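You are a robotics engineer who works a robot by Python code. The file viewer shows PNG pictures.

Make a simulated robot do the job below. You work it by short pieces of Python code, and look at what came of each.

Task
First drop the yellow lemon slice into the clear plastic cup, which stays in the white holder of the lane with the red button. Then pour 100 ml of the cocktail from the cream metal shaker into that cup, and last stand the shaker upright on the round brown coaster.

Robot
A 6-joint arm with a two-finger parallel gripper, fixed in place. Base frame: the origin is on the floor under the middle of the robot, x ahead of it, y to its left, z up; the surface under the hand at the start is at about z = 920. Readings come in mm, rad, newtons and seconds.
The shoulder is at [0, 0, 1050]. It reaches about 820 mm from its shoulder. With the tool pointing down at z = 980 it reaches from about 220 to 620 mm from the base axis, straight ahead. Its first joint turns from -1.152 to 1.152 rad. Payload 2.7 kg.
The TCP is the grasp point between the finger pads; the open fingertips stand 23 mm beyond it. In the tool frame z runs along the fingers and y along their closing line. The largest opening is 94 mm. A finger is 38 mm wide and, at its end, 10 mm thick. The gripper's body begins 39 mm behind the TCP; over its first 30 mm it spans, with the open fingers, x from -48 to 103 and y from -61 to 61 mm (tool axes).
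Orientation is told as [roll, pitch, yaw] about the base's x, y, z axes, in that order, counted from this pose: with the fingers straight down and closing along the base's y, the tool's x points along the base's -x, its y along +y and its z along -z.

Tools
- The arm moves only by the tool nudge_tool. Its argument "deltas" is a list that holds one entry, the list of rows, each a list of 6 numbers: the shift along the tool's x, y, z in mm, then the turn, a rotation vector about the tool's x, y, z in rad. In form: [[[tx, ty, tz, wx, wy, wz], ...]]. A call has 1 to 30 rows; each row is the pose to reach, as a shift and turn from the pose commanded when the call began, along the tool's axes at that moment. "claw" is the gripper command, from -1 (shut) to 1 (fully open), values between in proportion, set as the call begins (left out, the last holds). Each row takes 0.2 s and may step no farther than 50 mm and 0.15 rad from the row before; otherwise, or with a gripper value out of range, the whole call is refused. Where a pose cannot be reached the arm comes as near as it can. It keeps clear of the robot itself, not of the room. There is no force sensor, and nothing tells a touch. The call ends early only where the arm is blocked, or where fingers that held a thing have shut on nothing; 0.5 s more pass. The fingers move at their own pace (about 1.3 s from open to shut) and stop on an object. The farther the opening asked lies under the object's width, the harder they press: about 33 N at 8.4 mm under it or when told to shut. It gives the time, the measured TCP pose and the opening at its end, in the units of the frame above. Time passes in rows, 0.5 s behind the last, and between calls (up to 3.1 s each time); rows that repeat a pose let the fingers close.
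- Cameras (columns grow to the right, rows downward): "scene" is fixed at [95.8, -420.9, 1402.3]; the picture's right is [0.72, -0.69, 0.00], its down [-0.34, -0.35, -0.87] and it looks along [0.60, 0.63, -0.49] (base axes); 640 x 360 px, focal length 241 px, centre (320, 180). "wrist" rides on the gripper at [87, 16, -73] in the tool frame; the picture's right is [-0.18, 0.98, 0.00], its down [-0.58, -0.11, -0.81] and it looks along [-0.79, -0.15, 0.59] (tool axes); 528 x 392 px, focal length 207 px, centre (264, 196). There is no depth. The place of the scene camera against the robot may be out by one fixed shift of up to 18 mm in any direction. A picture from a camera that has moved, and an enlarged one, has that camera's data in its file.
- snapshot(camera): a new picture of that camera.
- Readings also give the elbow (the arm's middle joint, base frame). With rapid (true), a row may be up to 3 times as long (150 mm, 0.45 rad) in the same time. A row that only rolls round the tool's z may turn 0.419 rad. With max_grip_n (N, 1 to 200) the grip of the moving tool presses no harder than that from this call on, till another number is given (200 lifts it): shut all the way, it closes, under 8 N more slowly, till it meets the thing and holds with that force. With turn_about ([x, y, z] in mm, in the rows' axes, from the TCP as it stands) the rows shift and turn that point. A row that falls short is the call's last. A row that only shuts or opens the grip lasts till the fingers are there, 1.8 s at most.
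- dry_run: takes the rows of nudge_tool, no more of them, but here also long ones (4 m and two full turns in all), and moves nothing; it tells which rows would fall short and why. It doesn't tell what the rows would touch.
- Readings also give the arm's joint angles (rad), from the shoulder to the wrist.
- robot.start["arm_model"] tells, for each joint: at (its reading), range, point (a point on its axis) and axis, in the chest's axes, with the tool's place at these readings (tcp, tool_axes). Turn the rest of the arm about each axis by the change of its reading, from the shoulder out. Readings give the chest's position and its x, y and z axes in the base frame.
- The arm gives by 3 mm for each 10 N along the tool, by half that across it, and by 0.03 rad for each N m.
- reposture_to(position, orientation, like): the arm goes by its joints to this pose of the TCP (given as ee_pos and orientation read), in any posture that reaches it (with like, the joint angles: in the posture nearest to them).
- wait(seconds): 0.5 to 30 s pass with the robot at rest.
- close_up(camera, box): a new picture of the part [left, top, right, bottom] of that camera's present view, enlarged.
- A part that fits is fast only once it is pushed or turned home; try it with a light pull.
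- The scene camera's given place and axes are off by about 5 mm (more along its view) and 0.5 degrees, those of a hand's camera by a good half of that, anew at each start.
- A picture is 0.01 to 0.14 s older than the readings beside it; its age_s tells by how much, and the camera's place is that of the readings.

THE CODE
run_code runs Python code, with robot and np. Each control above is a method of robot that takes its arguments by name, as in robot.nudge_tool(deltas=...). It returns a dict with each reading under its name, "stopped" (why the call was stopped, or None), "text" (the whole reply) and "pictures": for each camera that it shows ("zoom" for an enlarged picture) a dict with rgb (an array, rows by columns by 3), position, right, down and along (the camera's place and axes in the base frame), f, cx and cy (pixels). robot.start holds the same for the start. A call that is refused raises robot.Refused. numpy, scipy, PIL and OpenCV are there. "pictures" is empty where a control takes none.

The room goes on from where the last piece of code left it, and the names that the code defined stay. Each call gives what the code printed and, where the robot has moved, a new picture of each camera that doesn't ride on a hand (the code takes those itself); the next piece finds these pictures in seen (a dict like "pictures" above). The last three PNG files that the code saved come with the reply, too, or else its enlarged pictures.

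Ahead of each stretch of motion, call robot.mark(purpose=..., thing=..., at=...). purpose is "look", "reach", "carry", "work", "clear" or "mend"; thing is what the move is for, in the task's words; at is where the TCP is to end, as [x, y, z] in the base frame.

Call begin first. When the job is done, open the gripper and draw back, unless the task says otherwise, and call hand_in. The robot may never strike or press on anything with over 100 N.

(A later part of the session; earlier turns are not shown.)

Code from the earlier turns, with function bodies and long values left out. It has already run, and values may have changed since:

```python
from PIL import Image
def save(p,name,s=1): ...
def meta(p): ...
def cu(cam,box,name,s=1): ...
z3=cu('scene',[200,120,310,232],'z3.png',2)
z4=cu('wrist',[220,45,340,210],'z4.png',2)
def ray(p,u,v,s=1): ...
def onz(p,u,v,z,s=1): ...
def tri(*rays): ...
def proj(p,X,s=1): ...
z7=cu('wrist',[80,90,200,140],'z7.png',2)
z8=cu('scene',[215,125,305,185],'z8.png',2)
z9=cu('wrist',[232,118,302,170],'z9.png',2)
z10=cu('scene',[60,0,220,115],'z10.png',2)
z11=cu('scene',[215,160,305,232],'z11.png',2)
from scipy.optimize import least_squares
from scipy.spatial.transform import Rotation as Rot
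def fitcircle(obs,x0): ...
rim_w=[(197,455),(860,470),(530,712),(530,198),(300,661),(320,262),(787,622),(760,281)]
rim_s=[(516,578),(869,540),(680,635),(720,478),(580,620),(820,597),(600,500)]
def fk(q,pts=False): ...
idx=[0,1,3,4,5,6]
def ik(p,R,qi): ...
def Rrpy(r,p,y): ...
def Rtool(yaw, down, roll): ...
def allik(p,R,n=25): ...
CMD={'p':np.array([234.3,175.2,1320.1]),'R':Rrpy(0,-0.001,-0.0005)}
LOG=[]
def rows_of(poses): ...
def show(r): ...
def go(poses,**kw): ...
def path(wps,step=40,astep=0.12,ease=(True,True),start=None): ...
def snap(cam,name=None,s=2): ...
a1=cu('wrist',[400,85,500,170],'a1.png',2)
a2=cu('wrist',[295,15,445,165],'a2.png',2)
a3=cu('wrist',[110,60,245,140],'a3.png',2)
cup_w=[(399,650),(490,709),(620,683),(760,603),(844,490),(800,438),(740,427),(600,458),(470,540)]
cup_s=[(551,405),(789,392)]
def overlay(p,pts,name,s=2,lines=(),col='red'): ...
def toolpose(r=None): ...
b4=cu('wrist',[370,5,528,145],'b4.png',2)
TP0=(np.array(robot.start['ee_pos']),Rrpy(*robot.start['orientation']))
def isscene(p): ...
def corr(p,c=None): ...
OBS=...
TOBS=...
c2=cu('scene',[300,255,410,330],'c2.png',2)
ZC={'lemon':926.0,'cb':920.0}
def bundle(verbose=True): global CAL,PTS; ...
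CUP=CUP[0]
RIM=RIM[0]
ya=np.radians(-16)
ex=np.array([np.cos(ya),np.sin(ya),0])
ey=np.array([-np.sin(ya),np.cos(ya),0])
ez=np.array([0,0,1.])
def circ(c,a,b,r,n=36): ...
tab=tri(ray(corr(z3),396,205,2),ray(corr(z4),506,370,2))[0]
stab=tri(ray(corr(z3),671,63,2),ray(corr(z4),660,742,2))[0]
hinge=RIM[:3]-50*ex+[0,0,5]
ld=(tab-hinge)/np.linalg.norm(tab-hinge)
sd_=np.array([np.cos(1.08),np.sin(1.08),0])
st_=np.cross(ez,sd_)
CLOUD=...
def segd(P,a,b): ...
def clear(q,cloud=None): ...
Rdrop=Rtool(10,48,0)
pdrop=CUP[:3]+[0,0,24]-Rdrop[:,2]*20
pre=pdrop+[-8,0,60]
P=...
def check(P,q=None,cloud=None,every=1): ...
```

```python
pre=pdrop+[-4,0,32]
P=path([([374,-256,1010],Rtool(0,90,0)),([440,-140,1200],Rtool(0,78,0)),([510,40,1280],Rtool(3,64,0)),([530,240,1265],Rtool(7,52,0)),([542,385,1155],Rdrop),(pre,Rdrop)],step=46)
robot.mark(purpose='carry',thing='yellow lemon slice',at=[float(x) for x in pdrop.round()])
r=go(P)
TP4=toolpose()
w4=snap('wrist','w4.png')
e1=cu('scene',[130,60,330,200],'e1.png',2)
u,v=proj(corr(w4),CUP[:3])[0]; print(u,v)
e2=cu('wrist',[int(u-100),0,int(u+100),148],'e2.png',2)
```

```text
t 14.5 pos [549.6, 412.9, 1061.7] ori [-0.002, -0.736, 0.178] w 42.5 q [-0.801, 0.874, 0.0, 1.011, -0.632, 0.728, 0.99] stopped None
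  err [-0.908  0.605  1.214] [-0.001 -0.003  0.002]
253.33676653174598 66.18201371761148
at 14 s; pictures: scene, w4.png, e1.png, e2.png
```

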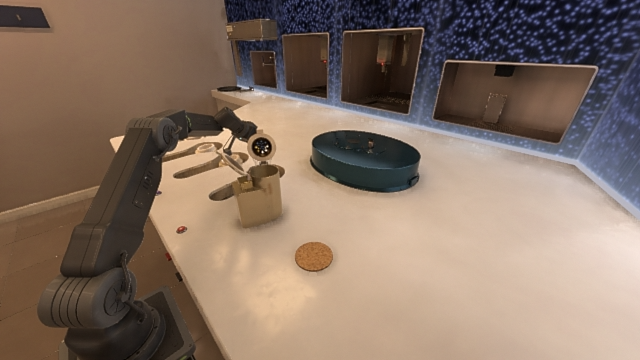

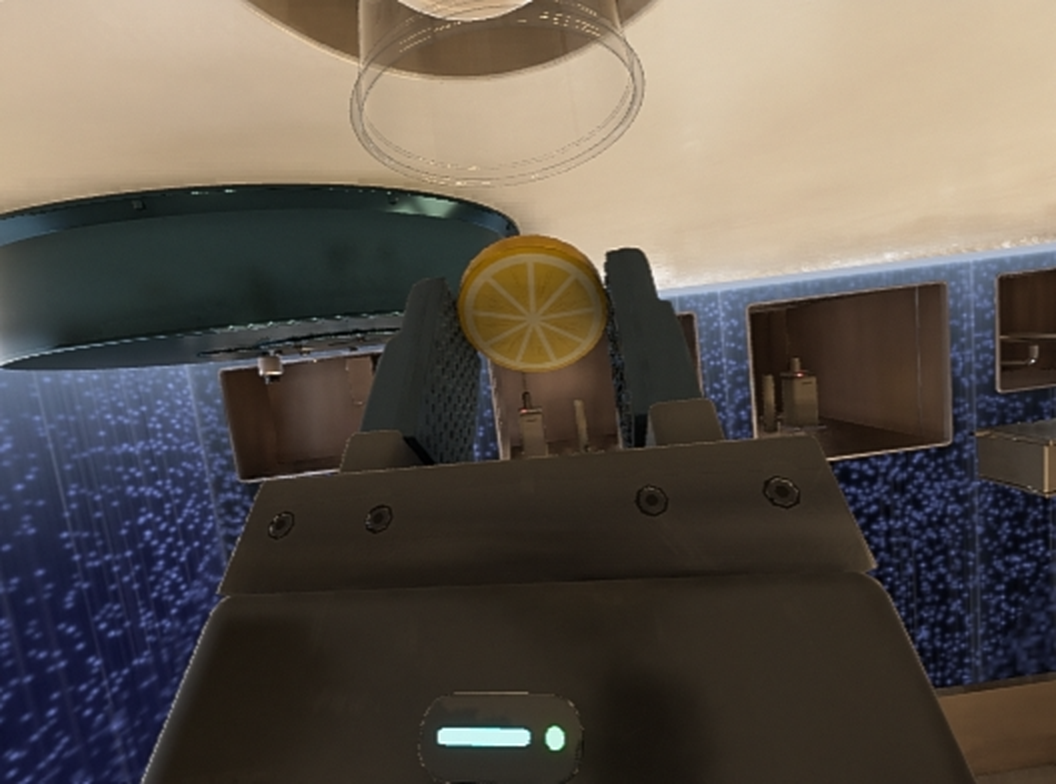

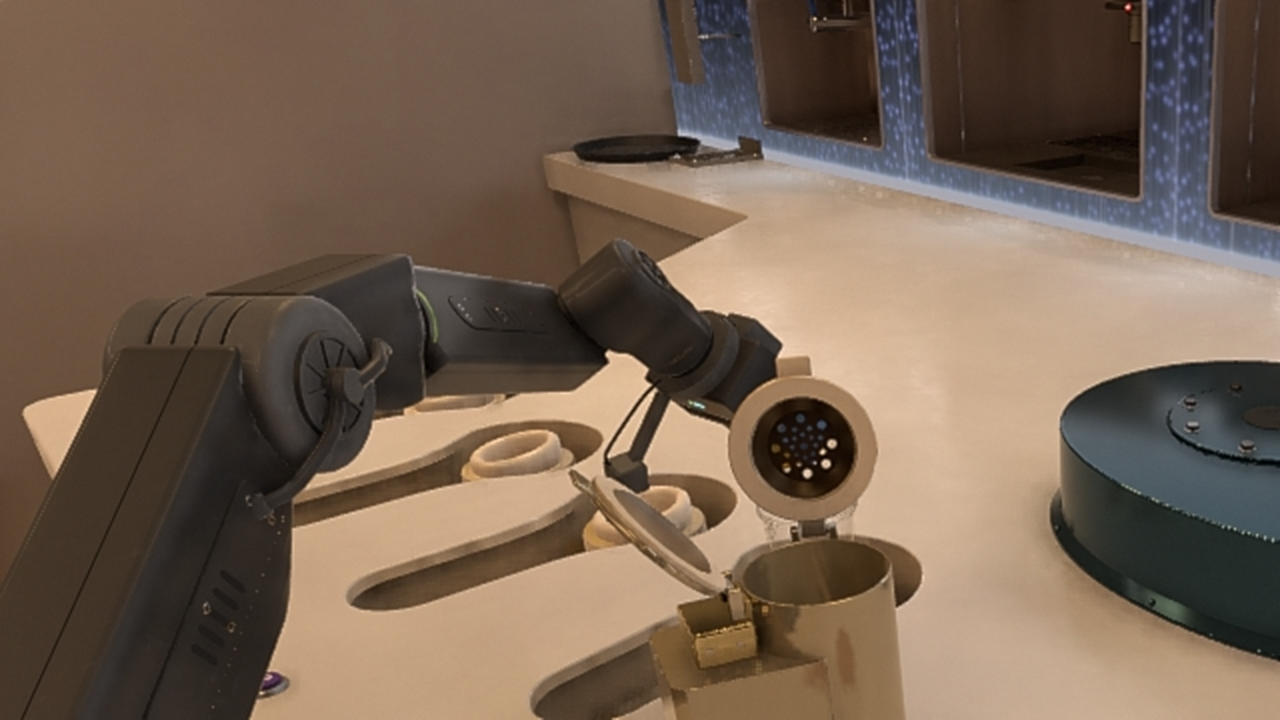

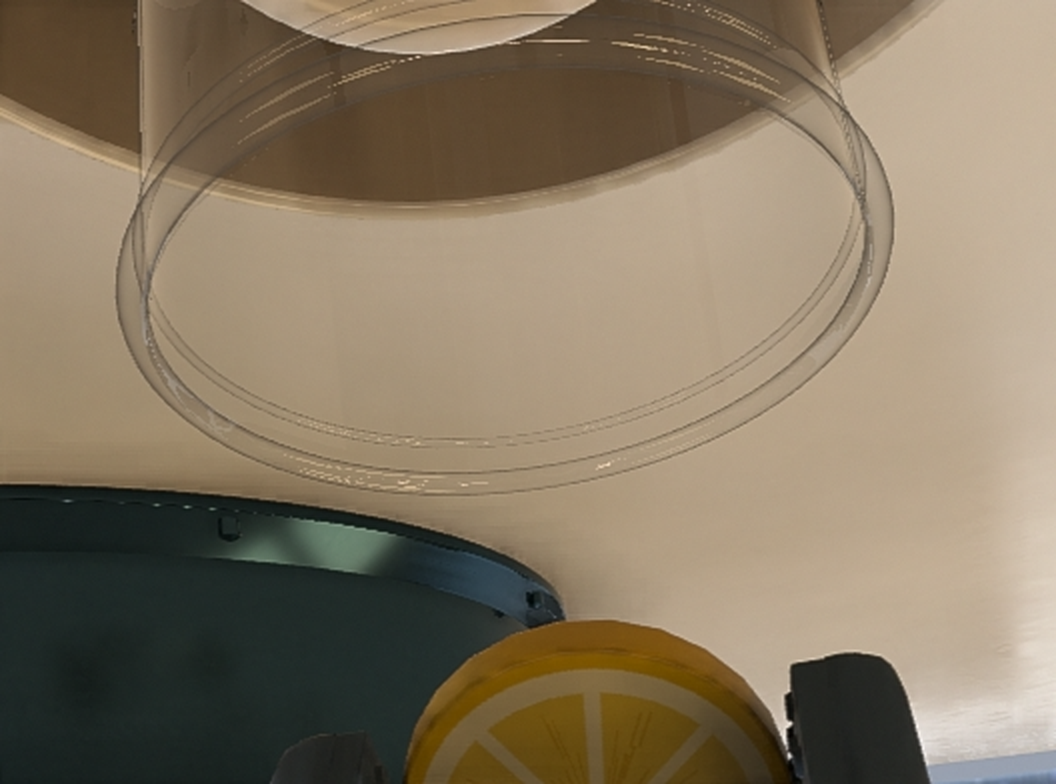

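```python
cup_e=[(116,290),(135,366),(200,432),(300,475),(440,495),(600,477),(740,425),(850,335),(894,222),(870,140),(540,15),(420,24),(200,126),(140,200)]
F=fitcircle([(corr(a1),2,cup_w),(corr(z8),2,cup_s),(corr(e2),2,cup_e)],CUP); print(F)
print(fitcircle([(corr(a1),2,cup_w),(corr(e2),2,cup_e)],CUP))
CUP=F[0]
X=np.eye(3)
overlay(corr(e2),[],'o1.png',lines=[circ(CUP[:3],X[0],X[1],CUP[3],90)])
overlay(corr(a1),[],'o2.png',lines=[circ(CUP[:3],X[0],X[1],CUP[3],90)])
overlay(corr(z8),[],'o3.png',lines=[circ(CUP[:3],X[0],X[1],CUP[3],90),circ(RIM[:3],X[0],X[1],RIM[3],90)])
```

```text
(array([566.788, 413.642, 989.072,  42.563]), array([-2.2,  1.5,  3.7,  2.1,  0.4, -1.6, -0.9,  0.2, -1.8, -1.2, -1. ,
        0.2, -0.1, -0.2, -0.4, -0. , -0.4, -1.1, -2. , -1.5, -0.6,  1.7,
        2.4,  2. ,  1.1]))
(array([566.901, 413.697, 989.002,  42.694]), array([-2.3,  1.3,  3.5,  2. ,  0.3, -1.7, -1. ,  0.1, -2. ,  0.1, -0.1,
       -0.3, -0.5, -0.1, -0.5, -1.2, -2.1, -1.6, -0.7,  1.6,  2.3,  1.9,
        1.1]))
at 14 s; pictures: o1.png, o2.png, o3.png
```

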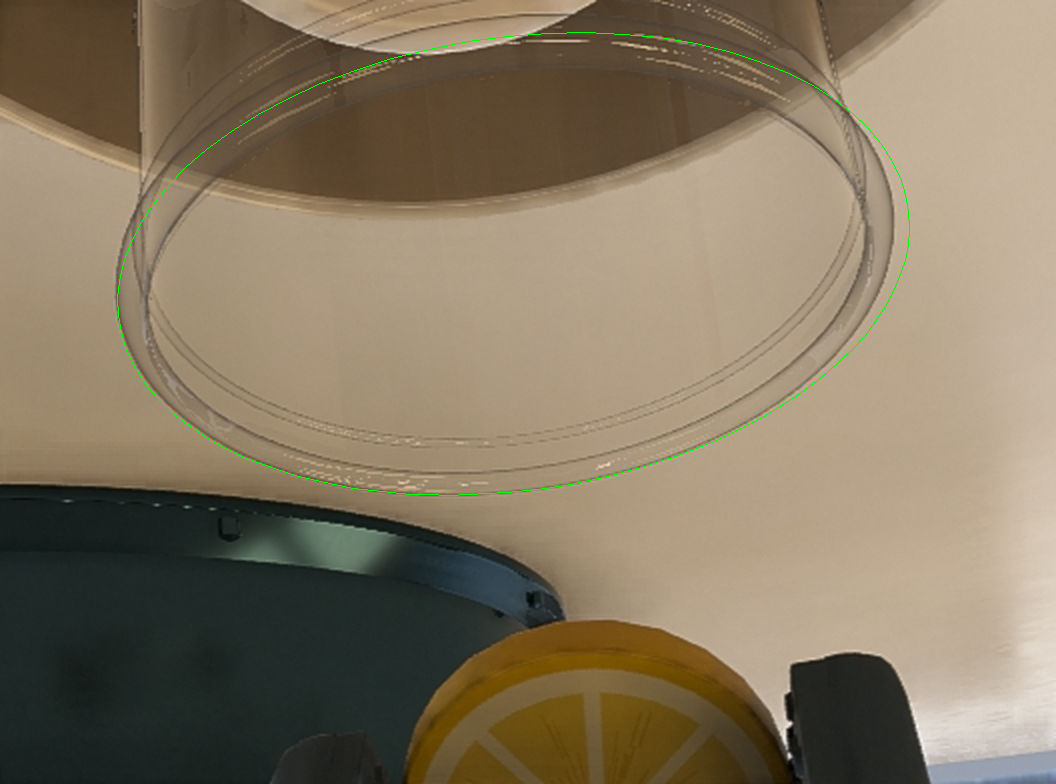

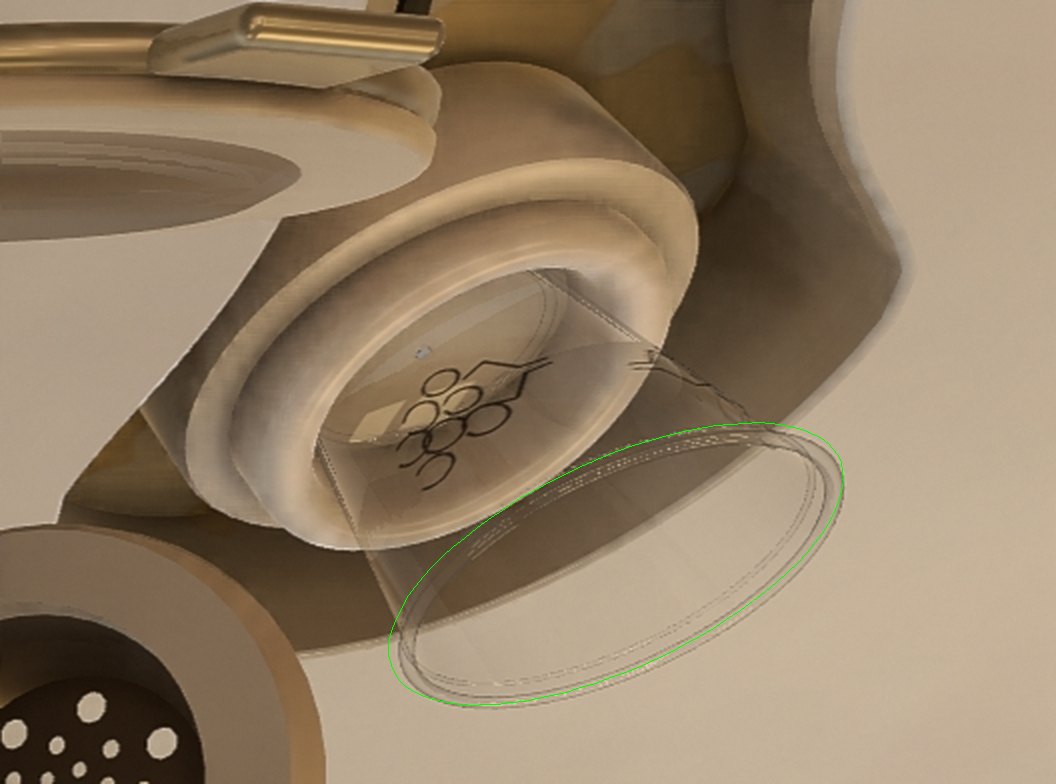

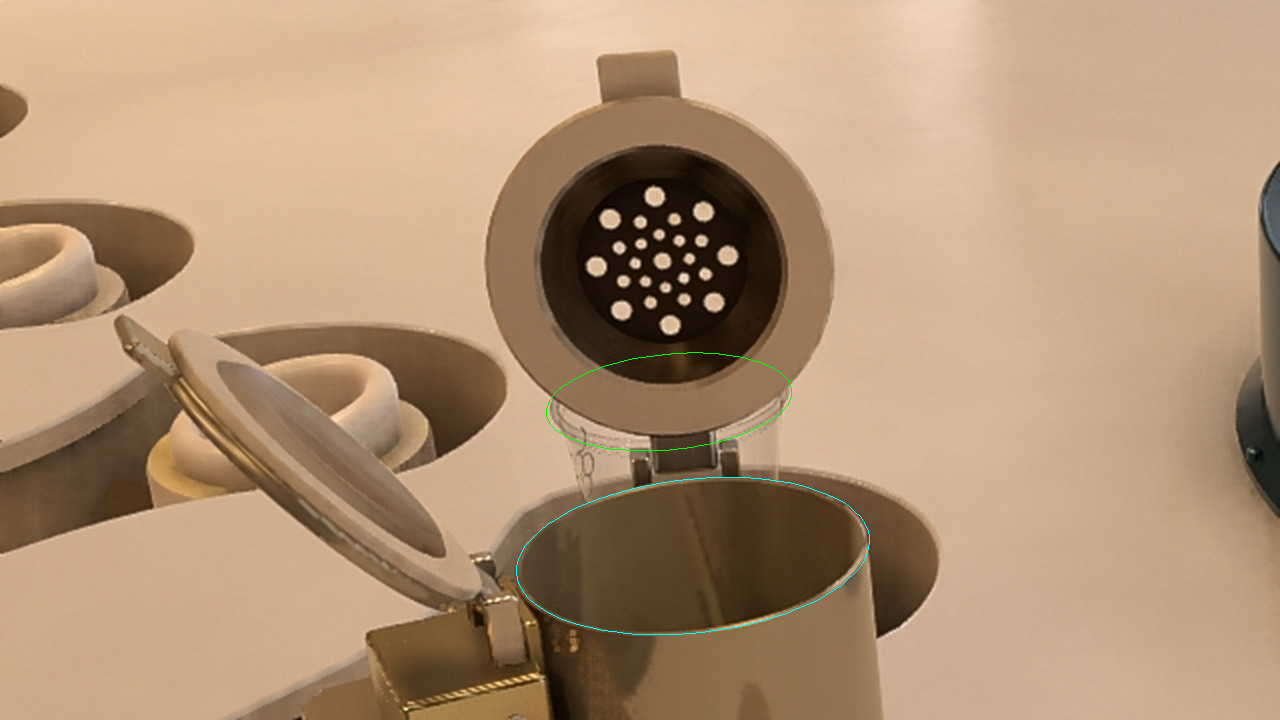

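```python
pdrop=np.array([566,412.7,989+21.])-Rdrop[:,2]*20+[0.9,-0.6,-1.0]
r=go(path([(pdrop,Rdrop)],step=25))
TP5=toolpose()
f1=cu('wrist',[145,0,365,164],'f1.png',2)
robot.mark(purpose='clear',thing='yellow lemon slice',at=[float(x) for x in pdrop.round()])
r=go([(CMD['p'],CMD['R'])],claw=0.3)
f2=cu('wrist',[145,0,365,164],'f2.png',2)
f3=cu('scene',[215,125,305,185],'f3.png',2)
```

```text
t 15.7 pos [553.0, 410.0, 1023.2] ori [0.0, -0.735, 0.174] w 42.5 q [-0.789, 0.908, 0.0, 1.075, -0.698, 0.644, 1.072] stopped None
  err [-0.721  0.224 -0.663] [ 0.    -0.002 -0.001]
t 16.5 pos [553.0, 410.1, 1023.2] ori [0.0, -0.735, 0.176] w 60.6 q [-0.789, 0.908, 0.0, 1.075, -0.698, 0.644, 1.072] stopped None
  err [-0.721  0.324 -0.663] [ 0.    -0.002  0.001]
at 17 s; pictures: scene, f1.png, f2.png, f3.png
```

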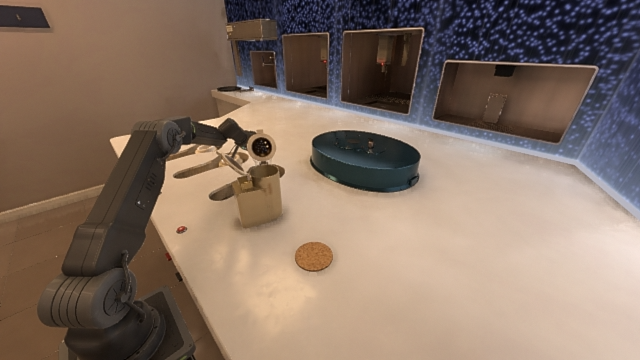

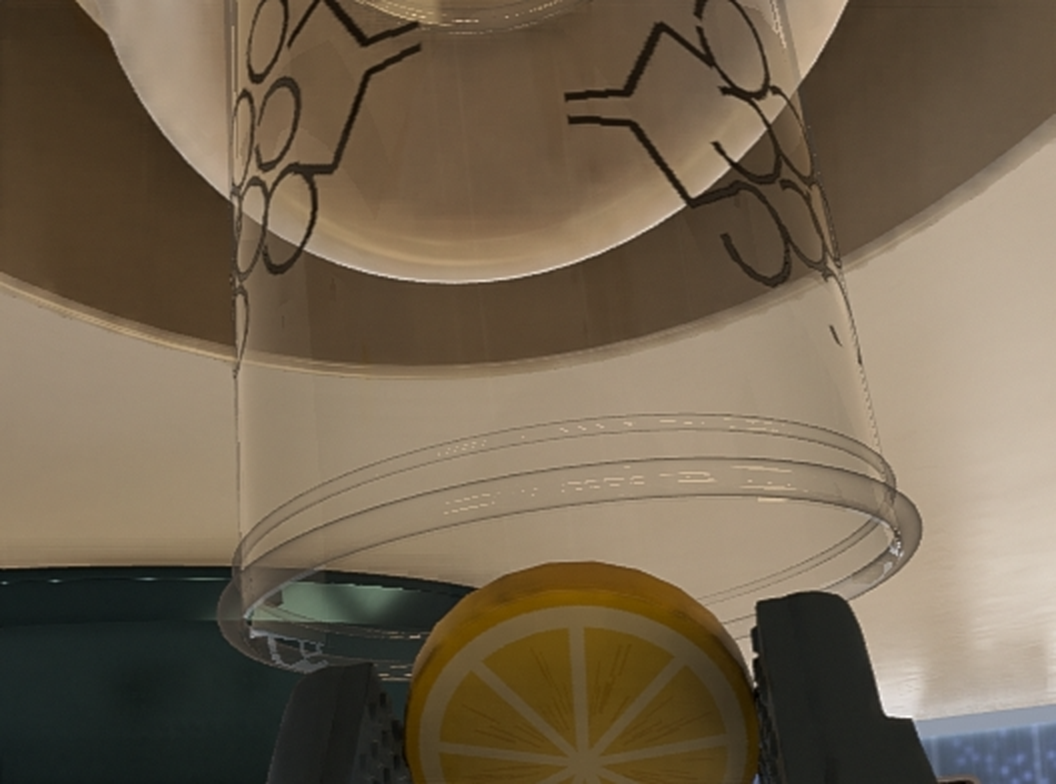

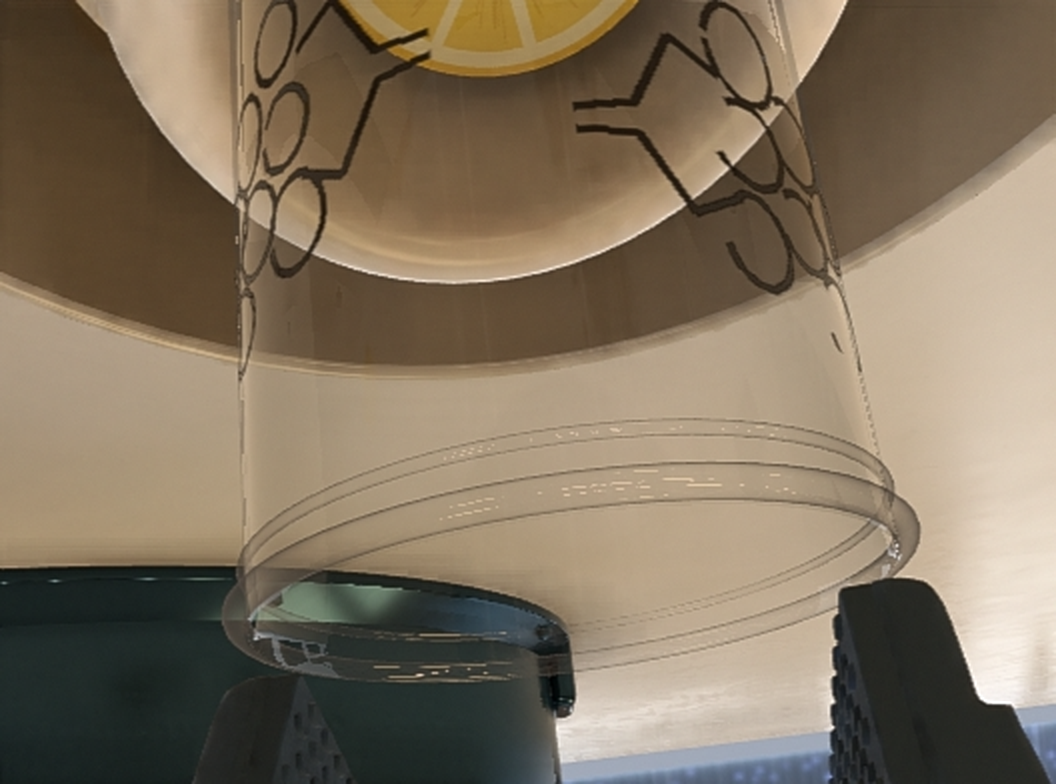

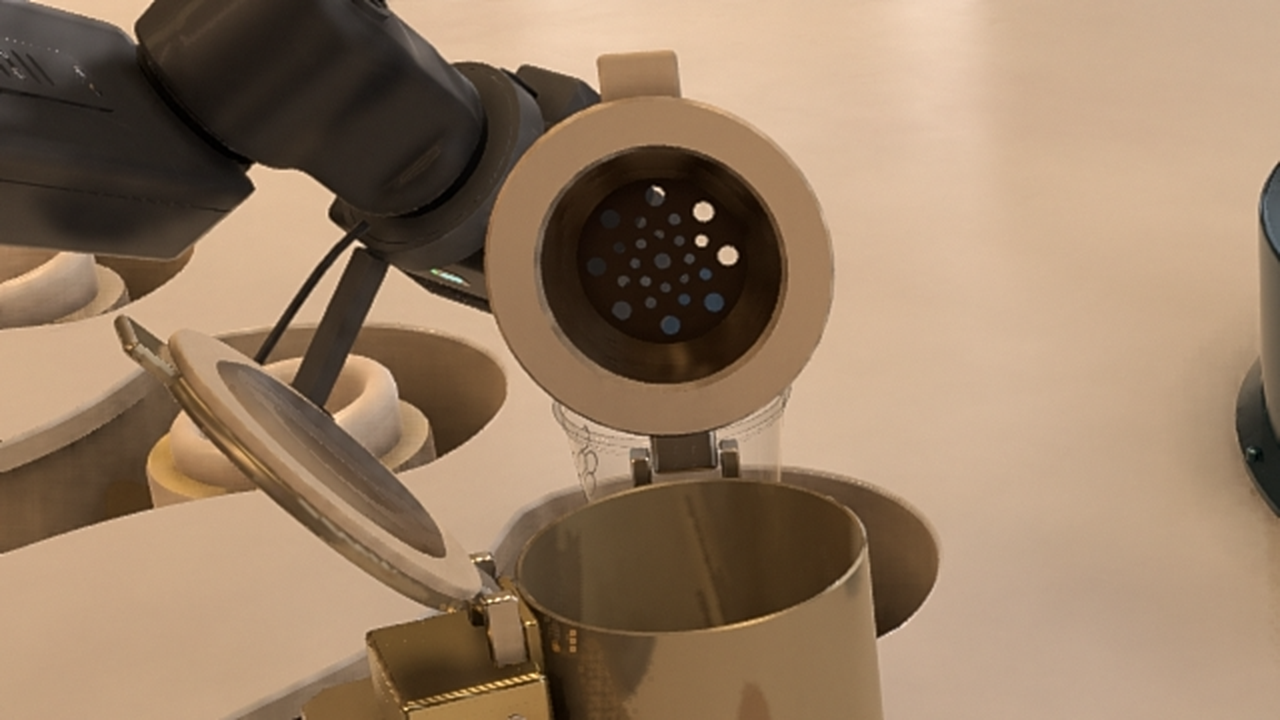

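```python
def raycone(p,u,v,cx,cy,rf,zr=(880,1000)):
    o,d=ray(p,u,v,2); z=np.linspace(*zr,1201); Q=o+np.outer((z-o[2])/d[2],d)
    g=np.hypot(Q[:,0]-cx,Q[:,1]-cy)-rf(z); i=g.argmin(); return g[i],z[i]
def raytorus(p,u,v,c,R):
    o,d=ray(p,u,v,2); C=circ(np.array(c),X[0],X[1],R,720)
    return np.linalg.norm(np.cross(C-o,d),axis=1).min()
tor={'e2':(e2,cup_e+[(440,472),(540,68)]),'f1':(f1,[(218,617),(922,528),(700,458),(500,478),(350,520),(300,672),(880,578),(700,495),(500,515)]),'a1':(a1,[(399,650),(490,709),(844,490),(800,438)]),'z8':(z8,[(551,405)])}
wall={'f1':(f1,[(226,30),(229,120),(234,300),(238,480),(783,10),(812,150),(860,360),(876,440)]),'e2':(e2,[(136,20),(140,130),(822,10)])}
def res(x):
    out=[]
    for k,(p,pts) in tor.items():
        for u,v in pts: out.append((raytorus(corr(p),u,v,x[:3],x[3])-x[4])*(1 if k in('e2','f1') else 0.4))
    for k,(p,pts) in wall.items():
        for u,v in pts: out.append(raycone(corr(p),u,v,x[0],x[1],lambda z:x[5]+x[6]*(z-950))[0])
    return out
f=least_squares(res,[566,413,988,40,1.5,33,0.14],diff_step=1e-4); print(f.x,np.round(f.fun,1)); CG=f.x
rf=lambda z:CG[5]+CG[6]*(z-950)
def levelz(p,u,v,far=True,c=None,dr=0.0):
    c=CG[:2] if c is None else c
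    o,d=ray(p,u,v,2); z=np.linspace(1000,860,2801); Q=o+np.outer((z-o[2])/d[2],d)
    i=np.where(np.hypot(Q[:,0]-c[0],Q[:,1]-c[1])<rf(z)-dr)[0]
    return (z[i[-1]] if far else z[i[0]]) if len(i) else None
print('bottom',levelz(corr(f1),470,34),levelz(corr(f1),470,25),levelz(corr(f1),470,15),'lemon',levelz(corr(f2),485,77), levelz(corr(a1),480,392), levelz(corr(a1),380,442))
ls=[circ(np.r_[CG[:2],z],X[0],X[1],rf(z),90) for z in (900,910,940,982)]+[circ(CG[:3],X[0],X[1],CG[3],90)]
overlay(corr(f1),[],'o1.png',lines=ls); overlay(corr(a1),[],'o2.png',lines=ls)
```

```text
[568.883 412.478 986.831  41.215   1.554  35.619   0.112] [-0.8 -0.5 -0.3 -0.2  0.1  0.3  0.3  0.1  0.2  0.1 -0.1  0.1 -0.1 -0.4
 -0.1  0.1  0.7 -0.2  0.2  0.2  0.   0.4 -0.6 -0.3 -0.4  0.7  0.2  1.1
 -0.   0.7  0.3  0.4  0.6  0.9 -0.5 -0.5 -0.1 -0.1 -0.8 -0.7  0.4]
bottom 896.65 895.55 894.25 lemon 902.25 899.4 899.65
at 17 s; pictures: o1.png, o2.png
```

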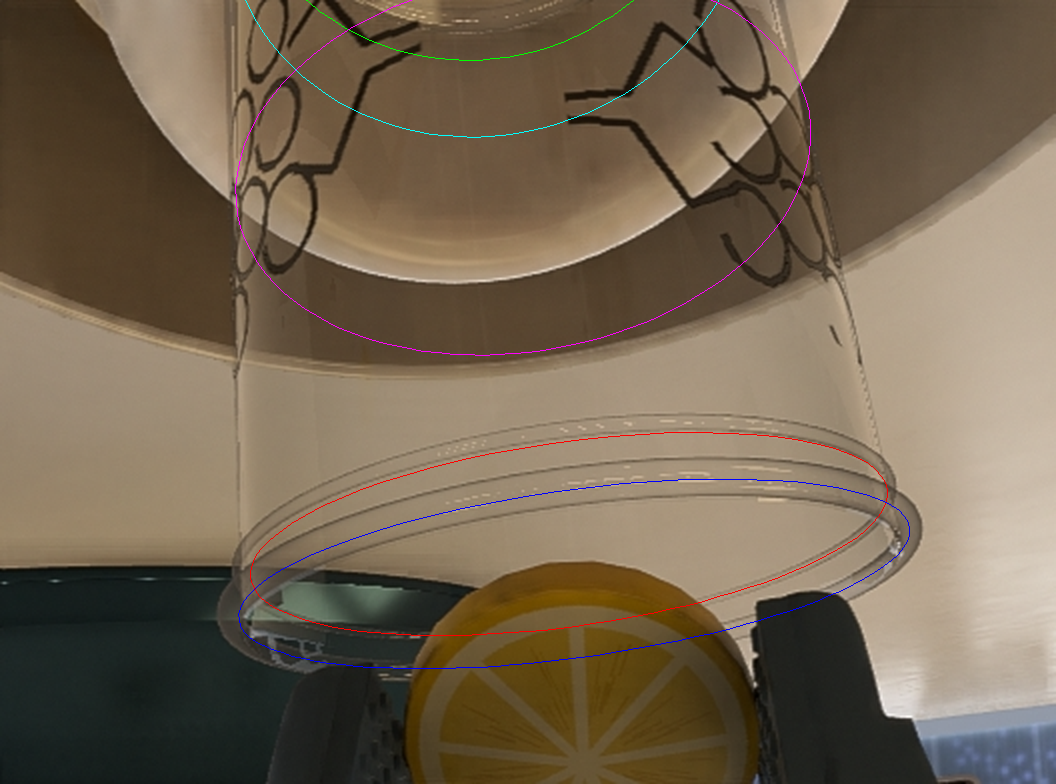

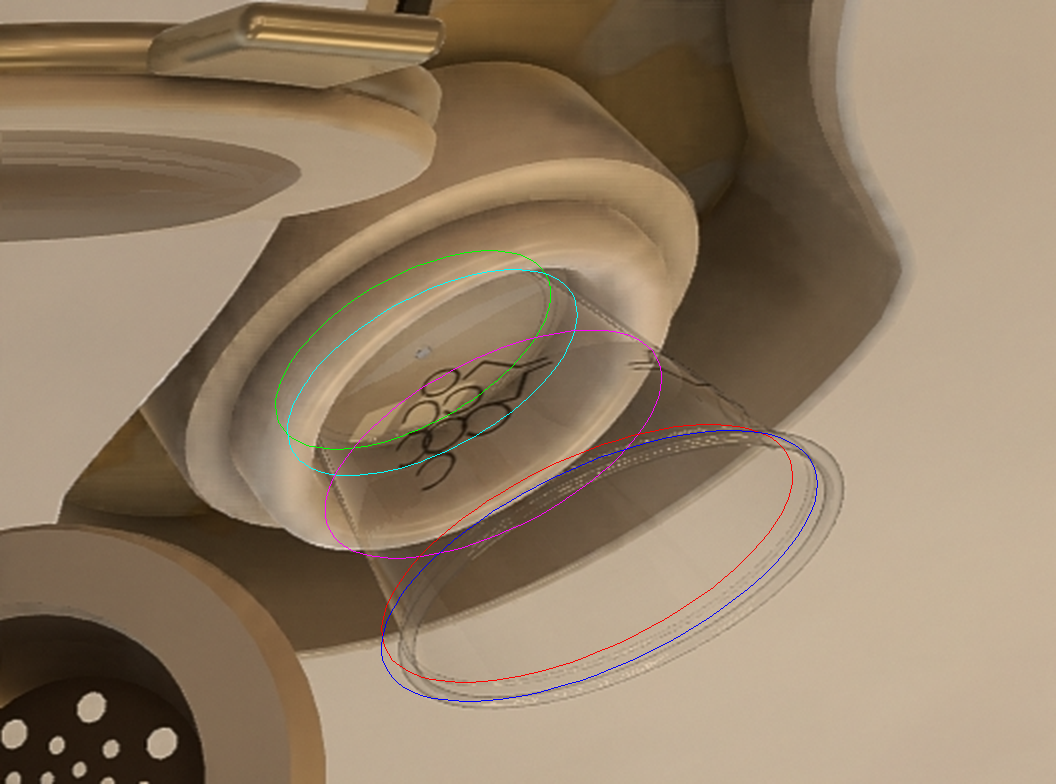

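```python
v1=(PTS['cf']-PTS['c1'])[:2]; v2=(PTS['c4']-PTS['c1'])[:2]; v3=(PTS['c3']-PTS['c2'])[:2]
back=(PTS['c2']+PTS['c3'])/2; v4=(RIM[:2]-back[:2])
print(np.degrees([np.arctan2(v1[1],v1[0]),np.arctan2(-v2[0],v2[1]),np.arctan2(-v3[0],v3[1]),np.arctan2(v4[1],v4[0])]),np.linalg.norm(v2),np.linalg.norm(v4),back)
print(fitcircle([(corr(a3),2,[(605,350),(992,410),(830,564),(760,200),(660,485),(930,270)]),(corr(b4),2,[(275,600),(440,745),(700,680),(900,535),(450,275),(700,118),(950,50)]),(corr(z7),2,[(612,330),(987,435),(740,227),(865,545)]),(corr(c2),2,[(64,20),(250,148),(150,128),(350,122),(427,10)])],[395,-93,925,50]))
def Rz(a): return Rot.from_euler('z',a,degrees=True).as_matrix()
SY=-15.3
S0=(RIM[:3].copy(),Rz(SY))   # shaker frame: origin rim centre, x forward
def grasp(delta,gx,gz,roll=180): return np.array([gx,0,gz]),Rtool(0,delta,roll)
def tool_of(S,G): return S[0]+S[1]@G[0],S[1]@G[1]
def pourS(psi,phi,th,lip):
    dl=np.array([np.cos(np.radians(phi)),np.sin(np.radians(phi)),0]); ax=np.cross([0,0,1],dl)
    R=Rz(psi)@Rot.from_rotvec(ax*np.radians(th)).as_matrix()
    return np.array(lip)-R@(dl*43),R
CC=np.array([567,413,989.])
for delta in (10,20):
    G=grasp(delta,-66,-70)
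    qg,e=ik(*tool_of(S0,G),[-0.86,0.39,0,2.26,1.29,-1.13,2.65]); print('delta',delta,qg[idx].round(2),e.round(1),clear(qg))
    p,R=tool_of(S0,G); qp,e=ik(p-S0[1][:,0]*75,R,qg); print('  pre',qp[idx].round(2),e.round(1))
    for psi in (-15,0,15,30):
        for phi in (0,-45,-90):
            d=np.array([np.cos(np.radians(psi+phi)),np.sin(np.radians(psi+phi)),0])
            q=qg; em=0; Q=[]
            for th in (0,20,40,55,62,70):
                lip=CC-d*15+[0,0,max(20,160*np.cos(np.radians(th))-45)]
                q,e=ik(*tool_of(pourS(psi,phi,th,lip),G),q); em=max(em,e); Q.append(q)
            print('  ',psi,phi,Q[0][idx].round(2),q[idx].round(2),round(em,1))
    for psi in (-45,-55,-65):
        S=(np.array([397,-95,1085.])+Rz(psi)[:,0]*18,Rz(psi)); q,e=ik(*tool_of(S,G),qg); p,R=tool_of(S,G); q2,e2=ik(p-S[1][:,0]*80,R,q); print('  coaster',psi,q[idx].round(2),e.round(1),q2[idx].round(2),e2.round(1))
```

```text
[-18.691 -14.477 -14.973 -15.23 ] 74.77208636096051 95.13188413686424 [ 326.972  169.436 1044.378]
(array([399.918, -93.133, 925.765,  50.171]), array([ 0.1, -0.4,  0.2, -0.7,  1.2,  0.2, -1. , -0.6,  1.8, -0.7,  2.3,
        0.3,  0.4, -1.1,  0.5,  0. , -0.8, -0.5, -0.2, -0.6, -0. , -0.4]))
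delta 10 [-0.87  0.41  2.26  1.26 -1.22  2.69] 0.0 [175.  84. -13.  15.  13.]
  pre [-1.1   0.36  2.35  1.46 -1.33  2.71] 0.0
   -15 0 [-1.04  0.97  1.01  1.63 -1.26  1.94] [-0.77  1.21  0.03  2.86 -1.77  0.97] 26.1
   -15 -45 [-1.03  1.14  0.66  1.68 -1.26  1.76] [-0.8   0.81  0.97  2.7  -0.67  1.88] 0.0
   -15 -90 [-0.97  1.35  0.25  1.75 -1.23  1.54] [-0.98  1.5   0.03  1.66 -1.07  2.72] 8.7
   0 0 [-1.    0.77  1.4   1.39 -1.01  2.17] [-0.75  0.89  0.65  2.86 -1.46  0.77] 32.0
   0 -45 [-1.01  0.88  1.17  1.46 -1.    2.04] [-0.75  0.66  1.27  2.86 -0.43  1.55] 14.0
   0 -90 [-0.96  1.    0.94  1.52 -0.94  1.9 ] [-0.98  1.13  0.72  1.5  -0.86  3.  ] 23.9
   15 0 [-0.93  0.64  1.68  1.   -0.82  2.46] [-0.7   0.76  0.89  2.86 -1.32  0.5 ] 39.5
   15 -45 [-0.97  0.73  1.5   1.11 -0.79  2.34] [-0.73  0.56  1.47  2.86 -0.28  1.37] 49.4
   15 -90 [-0.93  0.84  1.28  1.18 -0.72  2.21] [-0.94  0.91  1.04  1.46 -0.58  3.  ] 53.1
   30 0 [-0.81  0.57  1.87  0.43 -0.74  2.87] [-0.65  0.71  1.    2.86 -1.25  0.21] 49.0
   30 -45 [-0.88  0.63  1.74  0.57 -0.7   2.75] [-0.63  0.54  1.46  1.03  0.55  3.  ] 35.0
   30 -90 [-0.88  0.73  1.54  0.65 -0.61  2.65] [-0.86  0.75  1.26  1.4  -0.25  3.  ] 74.3
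  coaster -45 [-0.31  0.34  2.37  1.2  -1.22  2.73] 0.0 [-0.58  0.29  2.47  1.45 -1.33  2.75] 0.0
  coaster -55 [-0.32  0.39  2.25  1.4  -1.28  2.64] 0.0 [-0.57  0.37  2.29  1.62 -1.4   2.65] 0.0
  coaster -65 [-0.32  0.45  2.11  1.57 -1.36  2.56] 0.0 [-0.54  0.46  2.11  1.75 -1.48  2.57] 0.0
delta 20 [-0.83  0.31  2.24  1.37 -1.02  2.53] 0.0 [193.  68. -19.   2.  13.]
  pre [-1.06  0.26  2.34  1.55 -1.15  2.55] 0.0
   -15 0 [-1.01  0.93  0.99  1.82 -1.18  1.82] [-0.77  1.22  0.03  2.86 -1.83  0.95] 57.5
   -15 -45 [-1.    1.11  0.63  1.88 -1.22  1.63] [-0.77  0.78  1.05  2.86 -0.57  1.74] 16.6
   -15 -90 [-0.94  1.4   0.07  1.98 -1.26  1.34] [-0.96  1.25  0.5   1.57 -0.88  2.95] 1.1
   0 0 [-0.97  0.72  1.37  1.61 -0.89  1.97] [-0.74  1.21  0.03  2.86 -1.89  0.65] 53.1
   0 -45 [-0.98  0.85  1.14  1.7  -0.9   1.83] [-0.76  0.65  1.3   2.86 -0.4   1.56] 47.8
   0 -90 [-0.93  0.98  0.9   1.78 -0.88  1.68] [-0.94  1.03  0.86  1.51 -0.64  3.  ] 28.3
   15 0 [-0.89  0.59  1.62  1.25 -0.62  2.2 ] [-0.7   1.2   0.03  2.86 -1.94  0.34] 53.3
   15 -45 [-0.93  0.69  1.45  1.39 -0.63  2.05] [-0.74  0.56  1.47  2.86 -0.31  1.37] 82.9
   15 -90 [-0.89  0.8   1.22  1.52 -0.59  1.87] [-0.89  0.85  1.12  1.45 -0.34  3.  ] 51.5
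   30 0 [-0.8   0.52  1.81  0.59 -0.47  2.7 ] [-0.65  0.89  0.65  2.86 -1.6   0.12] 55.8
   30 -45 [-0.86  0.58  1.67  0.81 -0.45  2.51] [-0.71  0.5   1.56  2.86 -0.3   1.14] 120.1
   30 -90 [-0.85  0.69  1.45  0.99 -0.37  2.3 ] [-0.67  0.77  1.57  2.84  0.68  1.46] 60.5
  coaster -45 [-0.26  0.23  2.35  1.31 -1.    2.56] 0.0 [-0.53  0.16  2.46  1.53 -1.14  2.58] 0.0
  coaster -55 [-0.28  0.3   2.23  1.51 -1.1   2.49] 0.0 [-0.53  0.26  2.29  1.7  -1.24  2.52] 0.0
  coaster -65 [-0.28  0.37  2.11  1.68 -1.2   2.43] 0.0 [-0.51  0.37  2.12  1.84 -1.34  2.46] 0.0
at 17 s; pictures: none, as the robot has not moved
```

```python
from scipy.spatial import cKDTree
SY=-15.1; S0=(np.array([418.8,144.5,1079.7]),Rz(SY))
def toS(P): return (np.array(P)-S0[0])@S0[1]
print('hinge block',toS(tri(ray(corr(z11),445,241,2),ray(corr(a2),452,346,2),ray(corr(z4),425,301,2))[0]),toS(tri(ray(corr(z11),412,178,2),ray(corr(a2),618,361,2),ray(corr(z4),544,308,2))[0]))
print('tab',toS(tab),'stab',toS(stab),[toS(PTS[k]).round(1) for k in('c1','c2','c3','c4','cf','cb')])
def boxpts(lo,hi,st=6):
    g=[np.linspace(l,h,max(2,int((h-l)/st)+1)) for l,h in zip(lo,hi)]
    P=np.stack(np.meshgrid(*g,indexing='ij'),-1).reshape(-1,3)
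    return P[((P==np.array(lo))|(P==np.array(hi))).any(1)]
hS=np.array([-50,0,5.]); tS=toS(tab); tS[1]=0; lS=(tS-hS)/np.linalg.norm(tS-hS); nS=np.cross(lS,X[1]); nS*=-np.sign(nS[0])
sS=toS(stab); sdS=np.r_[sS[:2],0]/np.linalg.norm(sS[:2]); stS=np.cross(X[2],sdS)
SHK=np.vstack([circ(np.array([0,0,z]),X[0],X[1],43,48) for z in np.linspace(-160,0,28)]+[boxpts([-95,-38,-160],[-20,38,-35]),boxpts([-82,-23,-35],[-43,23,-11])]
 +[circ(hS+lS*50+nS*t,lS,X[1],r,48) for r in (10,20,30,38,46) for t in (-6,7)]+[[tS+12*X[1],tS-12*X[1],tS]]
 +[circ(sS-[0,0,57]+sdS*t,stS,X[2],r,48) for r,t in ((46,-5),(46,5),(32,12),(22,25),(10,25))]+[[sS]])
def world(S,P=None): return S[0]+(SHK if P is None else P)@S[1].T
def handpts(w=94):
    return np.vstack([boxpts([-19,w/2,-39],[19,w/2+14,0]),boxpts([-19,w/2,0],[19,w/2+11,23]),boxpts([-19,-w/2-14,-39],[19,-w/2,0]),boxpts([-19,-w/2-11,0],[19,-w/2,23])]),np.vstack([boxpts([-29,-61,-108],[29,61,-39]),boxpts([-48,-30,-98],[-29,30,-58])]),np.vstack([boxpts([80,-2,-106],[120,38,-58]),boxpts([30,-3,-112],[85,25,-85])])
def clear2(q,cloud,w=94):
    T,P=fk(q,True); p=T[:3,3]; R=T[:3,:3]
    q2=q.copy(); q2[4]+=np.pi; W=(fk(q2,True)[1][5]+P[5])/2
    kd=cKDTree(cloud); H=[p+h@R.T for h in handpts(w)]
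    return np.round([segd(cloud,P[1],P[3])-85,segd(cloud,P[4],W)-48,segd(cloud,P[5],p-R[:,2]*110)-45]+[kd.query(h)[0].min() for h in H]),'zmin',round(min(min(h[:,2].min() for h in H),W[2]-48,P[5][2]-45))
overlay(corr(z3),world(S0)[::3],'o1.png')
overlay(corr(z10),np.vstack([TP0[0]+h@TP0[1].T for h in handpts()])[::4],'o2.png')
for delta,gx,gz in ((25,-68,-58),(28,-70,-60),(30,-70,-60)):
    G=grasp(delta,gx,gz,0)
    qg,e=ik(*tool_of(S0,G),[-0.77,0.27,0,2.21,1.51,-0.84,-0.79]); print('delta',delta,qg[idx].round(2),e.round(1),clear2(qg,world(S0)))
    p,R=tool_of(S0,G); qp,e=ik(p-R[:,2]*80,R,qg); print('  pre',qp[idx].round(2),e.round(1),clear2(qp,world(S0)))
    for psi in (-8,0,8):
            phi=-90
            d=np.array([np.cos(np.radians(psi+phi)),np.sin(np.radians(psi+phi)),0])
            q=qg; em=0; Q=[]
            for th in (0,20,40,55,62,70):
                lip=CC-d*15+[0,0,max(20,160*np.cos(np.radians(th))-45)]
                q,e=ik(*tool_of(pourS(psi,phi,th,lip),G),q); em=max(em,e); Q.append(q)
            print('  ',psi,phi,Q[0][idx].round(2),Q[2][idx].round(2),q[idx].round(2),round(em,1))
    for psi in (-35,-45,-55):
        S=(np.array([400,-93,1085.])+Rz(psi)[:,0]*18,Rz(psi)); q,e=ik(*tool_of(S,G),qg); p,R=tool_of(S,G); q2,e2=ik(p-R[:,2]*90,R,q); print('  coaster',psi,q[idx].round(2),e.round(1),q2[idx].round(2),e2.round(1))
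```

```text
hinge block [-77.862 -21.216 -13.5  ] [-77.948  21.331 -13.7  ]
tab [-118.615   -0.31    84.4  ] stab [ 19.74   73.479 104.   ] [array([-88.5, -37.1, -35.5]), array([-95.1, -30.9, -35.1]), array([-95.2,  31.2, -35.5]), array([-89.3,  37.7, -34.8]), array([-12.1, -41.9, -35.3]), array([ -95. ,  -28.8, -159.3])]
delta 25 [-0.8   0.23  2.23  1.48 -0.92 -0.77] 0.0 (array([209.,  51.,  31.,   9.,   5.,  59.]), 'zmin', 937)
  pre [-1.01  0.05  2.3   1.7  -1.06 -0.89] 0.0 (array([238., 115.,  87.,  25.,  62., 132.]), 'zmin', 971)
   -8 -90 [-0.92  1.1   0.59  2.01 -1.06 -1.69] [-0.92  1.02  0.76  1.82 -0.75 -0.86] [-0.94  1.02  0.94  1.32 -0.69  0.12] 0.0
   0 -90 [-0.91  0.95  0.87  1.94 -0.87 -1.61] [-0.91  0.91  0.98  1.69 -0.59 -0.74] [-0.94  0.93  1.13  1.06 -0.6   0.36] 0.0
   8 -90 [-0.89  0.84  1.06  1.86 -0.7  -1.56] [-0.9   0.82  1.15  1.51 -0.44 -0.59] [-0.93  0.86  1.3   0.74 -0.56  0.65] 0.0
  coaster -35 [-0.18  0.08  2.42  1.19 -0.77 -0.66] 0.0 [-0.41 -0.22  2.53  1.56 -0.89 -0.95] 0.0
  coaster -45 [-0.23  0.15  2.32  1.43 -0.89 -0.75] 0.0 [-0.48 -0.07  2.39  1.71 -1.06 -0.92] 0.0
  coaster -55 [-0.25  0.23  2.21  1.61 -1.02 -0.8 ] 0.0 [-0.5   0.07  2.24  1.84 -1.2  -0.91] 0.0
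delta 28 [-0.78  0.21  2.22  1.53 -0.87 -0.83] 0.0 (array([212.,  44.,  32.,   9.,   5.,  64.]), 'zmin', 941)
  pre [-0.98  0.03  2.29  1.75 -1.02 -0.96] 0.0 (array([241., 108.,  82.,  25.,  57., 134.]), 'zmin', 979)
   -8 -90 [-0.92  1.1   0.58  2.07 -1.07 -1.73] [-0.91  1.01  0.78  1.88 -0.7  -0.91] [-0.94  1.    0.97  1.29 -0.64  0.15] 0.0
   0 -90 [-0.9   0.95  0.86  2.02 -0.87 -1.67] [-0.9   0.9   0.99  1.76 -0.54 -0.81] [-0.93  0.92  1.15  1.01 -0.56  0.41] 0.0
   8 -90 [-0.88  0.84  1.05  1.95 -0.7  -1.65] [-0.88  0.81  1.15  1.59 -0.38 -0.68] [-0.92  0.85  1.32  0.66 -0.53  0.73] 0.0
  coaster -35 [-0.17  0.07  2.4   1.26 -0.71 -0.74] 0.0 [-0.37 -0.25  2.51  1.64 -0.83 -1.06] 0.0
  coaster -45 [-0.21  0.13  2.31  1.49 -0.84 -0.82] 0.0 [-0.45 -0.1   2.38  1.77 -1.02 -1.  ] 0.0
  coaster -55 [-0.24  0.21  2.2   1.66 -0.97 -0.86] 0.0 [-0.47  0.04  2.23  1.88 -1.17 -0.97] 0.0
delta 30 [-0.77  0.2   2.21  1.57 -0.84 -0.88] 0.0 (array([214.,  38.,  31.,   9.,   5.,  64.]), 'zmin', 945)
  pre [-0.96  0.01  2.27  1.79 -0.99 -1.02] 0.0 (array([243., 103.,  78.,  25.,  53., 134.]), 'zmin', 985)
   -8 -90 [-0.91  1.1   0.56  2.12 -1.08 -1.77] [-0.9   0.99  0.8   1.93 -0.67 -0.94] [-0.93  0.99  0.99  1.26 -0.6   0.17] 0.0
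   0 -90 [-0.89  0.95  0.84  2.07 -0.88 -1.72] [-0.88  0.89  1.    1.82 -0.5  -0.87] [-0.93  0.91  1.17  0.96 -0.52  0.45] 0.0
   8 -90 [-0.87  0.84  1.04  2.02 -0.7  -1.71] [-0.86  0.8   1.15  1.68 -0.34 -0.77] [-0.91  0.85  1.34  0.59 -0.51  0.79] 0.0
  coaster -35 [-0.15  0.05  2.39  1.31 -0.66 -0.8 ] 0.0 [-0.34 -0.27  2.49  1.7  -0.79 -1.15] 0.0
  coaster -45 [-0.2   0.12  2.3   1.53 -0.8  -0.87] 0.0 [-0.42 -0.12  2.36  1.81 -0.99 -1.07] 0.0
  coaster -55 [-0.22  0.2   2.19  1.7  -0.94 -0.9 ] 0.0 [-0.45  0.03  2.22  1.92 -1.14 -1.02] 0.0
at 17 s; pictures: o1.png, o2.png
```

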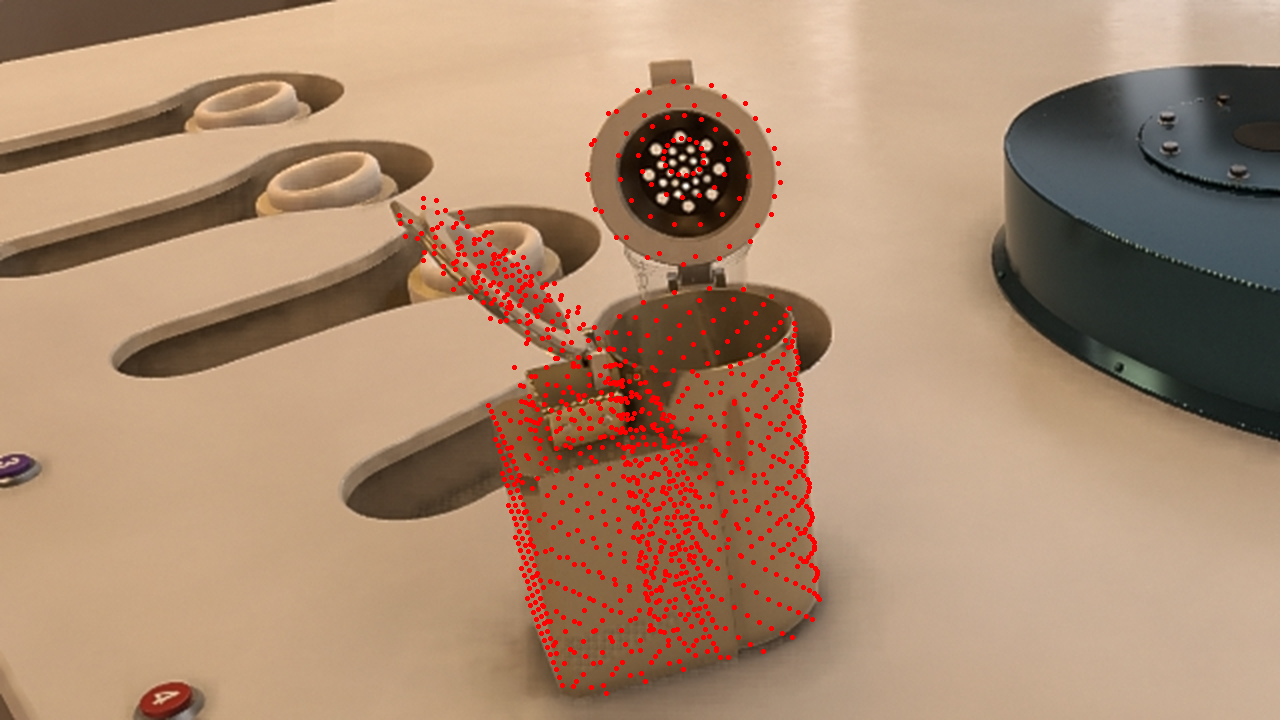

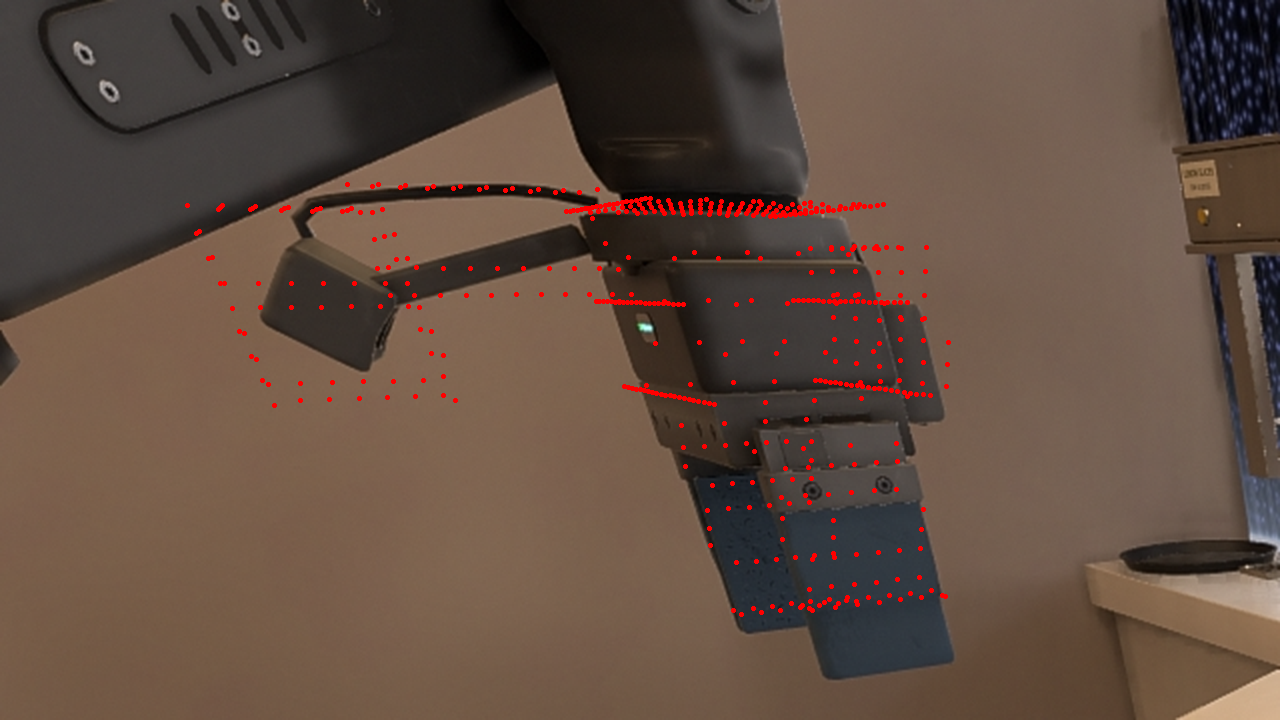

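```python
for p,uv in [(z9,(213,212)),(z9,(853,256)),(z9,(229,3)),(z9,(886,3)),(z4,(384,235)),(z4,(590,247)),(z4,(372,352)),(z4,(578,362)),(a2,(273,530)),(a2,(330,385)),(a2,(384,251)),(a2,(678,280)),(a2,(630,372)),(z11,(702,284)),(z11,(433,342)),(z11,(570,312))]:
    print(uv,toS(onz(corr(p),*uv,1044.4,2)).round(1))
for p,uv in [(z11,(743,617)),(z11,(495,686)),(z11,(620,652)),(a2,(217,335)),(a2,(296,82)),(a2,(255,215))]:
    print('bottom',uv,toS(onz(corr(p),*uv,920.3,2)).round(1))
for uv in [(520,346),(400,325),(650,325),(330,285),(725,275)]:
    for z in np.arange(1079,920,-0.25):
        q=onz(corr(z9),*uv,z,2)
        if np.hypot(q[0]-RIM[0],q[1]-RIM[1])>41.8 and z<1060: print(uv,z); break
def crop(p,box,name,s=4):
    im=Image.fromarray(p['rgb'].astype(np.uint8)); b=[x//2 for x in box]; im=im.crop(b); im.resize((im.width*s*2,im.height*s*2),Image.BICUBIC).save(name)
crop(z4,[330,50,650,590],'o1.png',2)
crop(a2,[180,30,700,760],'o2.png',1)
```

```text
(213, 212) [-12.1 -42.2 -35.3]
(853, 256) [-11.6  43.7 -35.3]
(229, 3) [-43.5 -40.5 -35.3]
(886, 3) [-49.8  41.1 -35.3]
(384, 235) [-89.2 -36.7 -35.3]
(590, 247) [-90.5  37.7 -35.3]
(372, 352) [-41.5 -40.5 -35.3]
(578, 362) [-43.4  41.9 -35.3]
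(273, 530) [-12.3 -41.9 -35.3]
(330, 385) [-56.2 -39.7 -35.3]
(384, 251) [-89.1 -37.7 -35.3]
(678, 280) [-88.4  38.2 -35.3]
(630, 372) [-65.8  39.1 -35.3]
(702, 284) [-12.  -41.7 -35.3]
(433, 342) [-87.8 -36.5 -35.3]
(570, 312) [-49.9 -38.8 -35.3]
bottom (743, 617) [ -11.7  -40.  -159.4]
bottom (495, 686) [ -88.7  -35.9 -159.4]
bottom (620, 652) [ -50.8  -38.3 -159.4]
bottom (217, 335) [ -11.8  -41.9 -159.4]
bottom (296, 82) [ -88.3  -37.  -159.4]
bottom (255, 215) [ -51.3  -39.2 -159.4]
(520, 346) 1001.5
(400, 325) 1001.5
(650, 325) 1003.0
(330, 285) 1001.0
(725, 275) 1002.5
at 17 s; pictures: o1.png, o2.png
```

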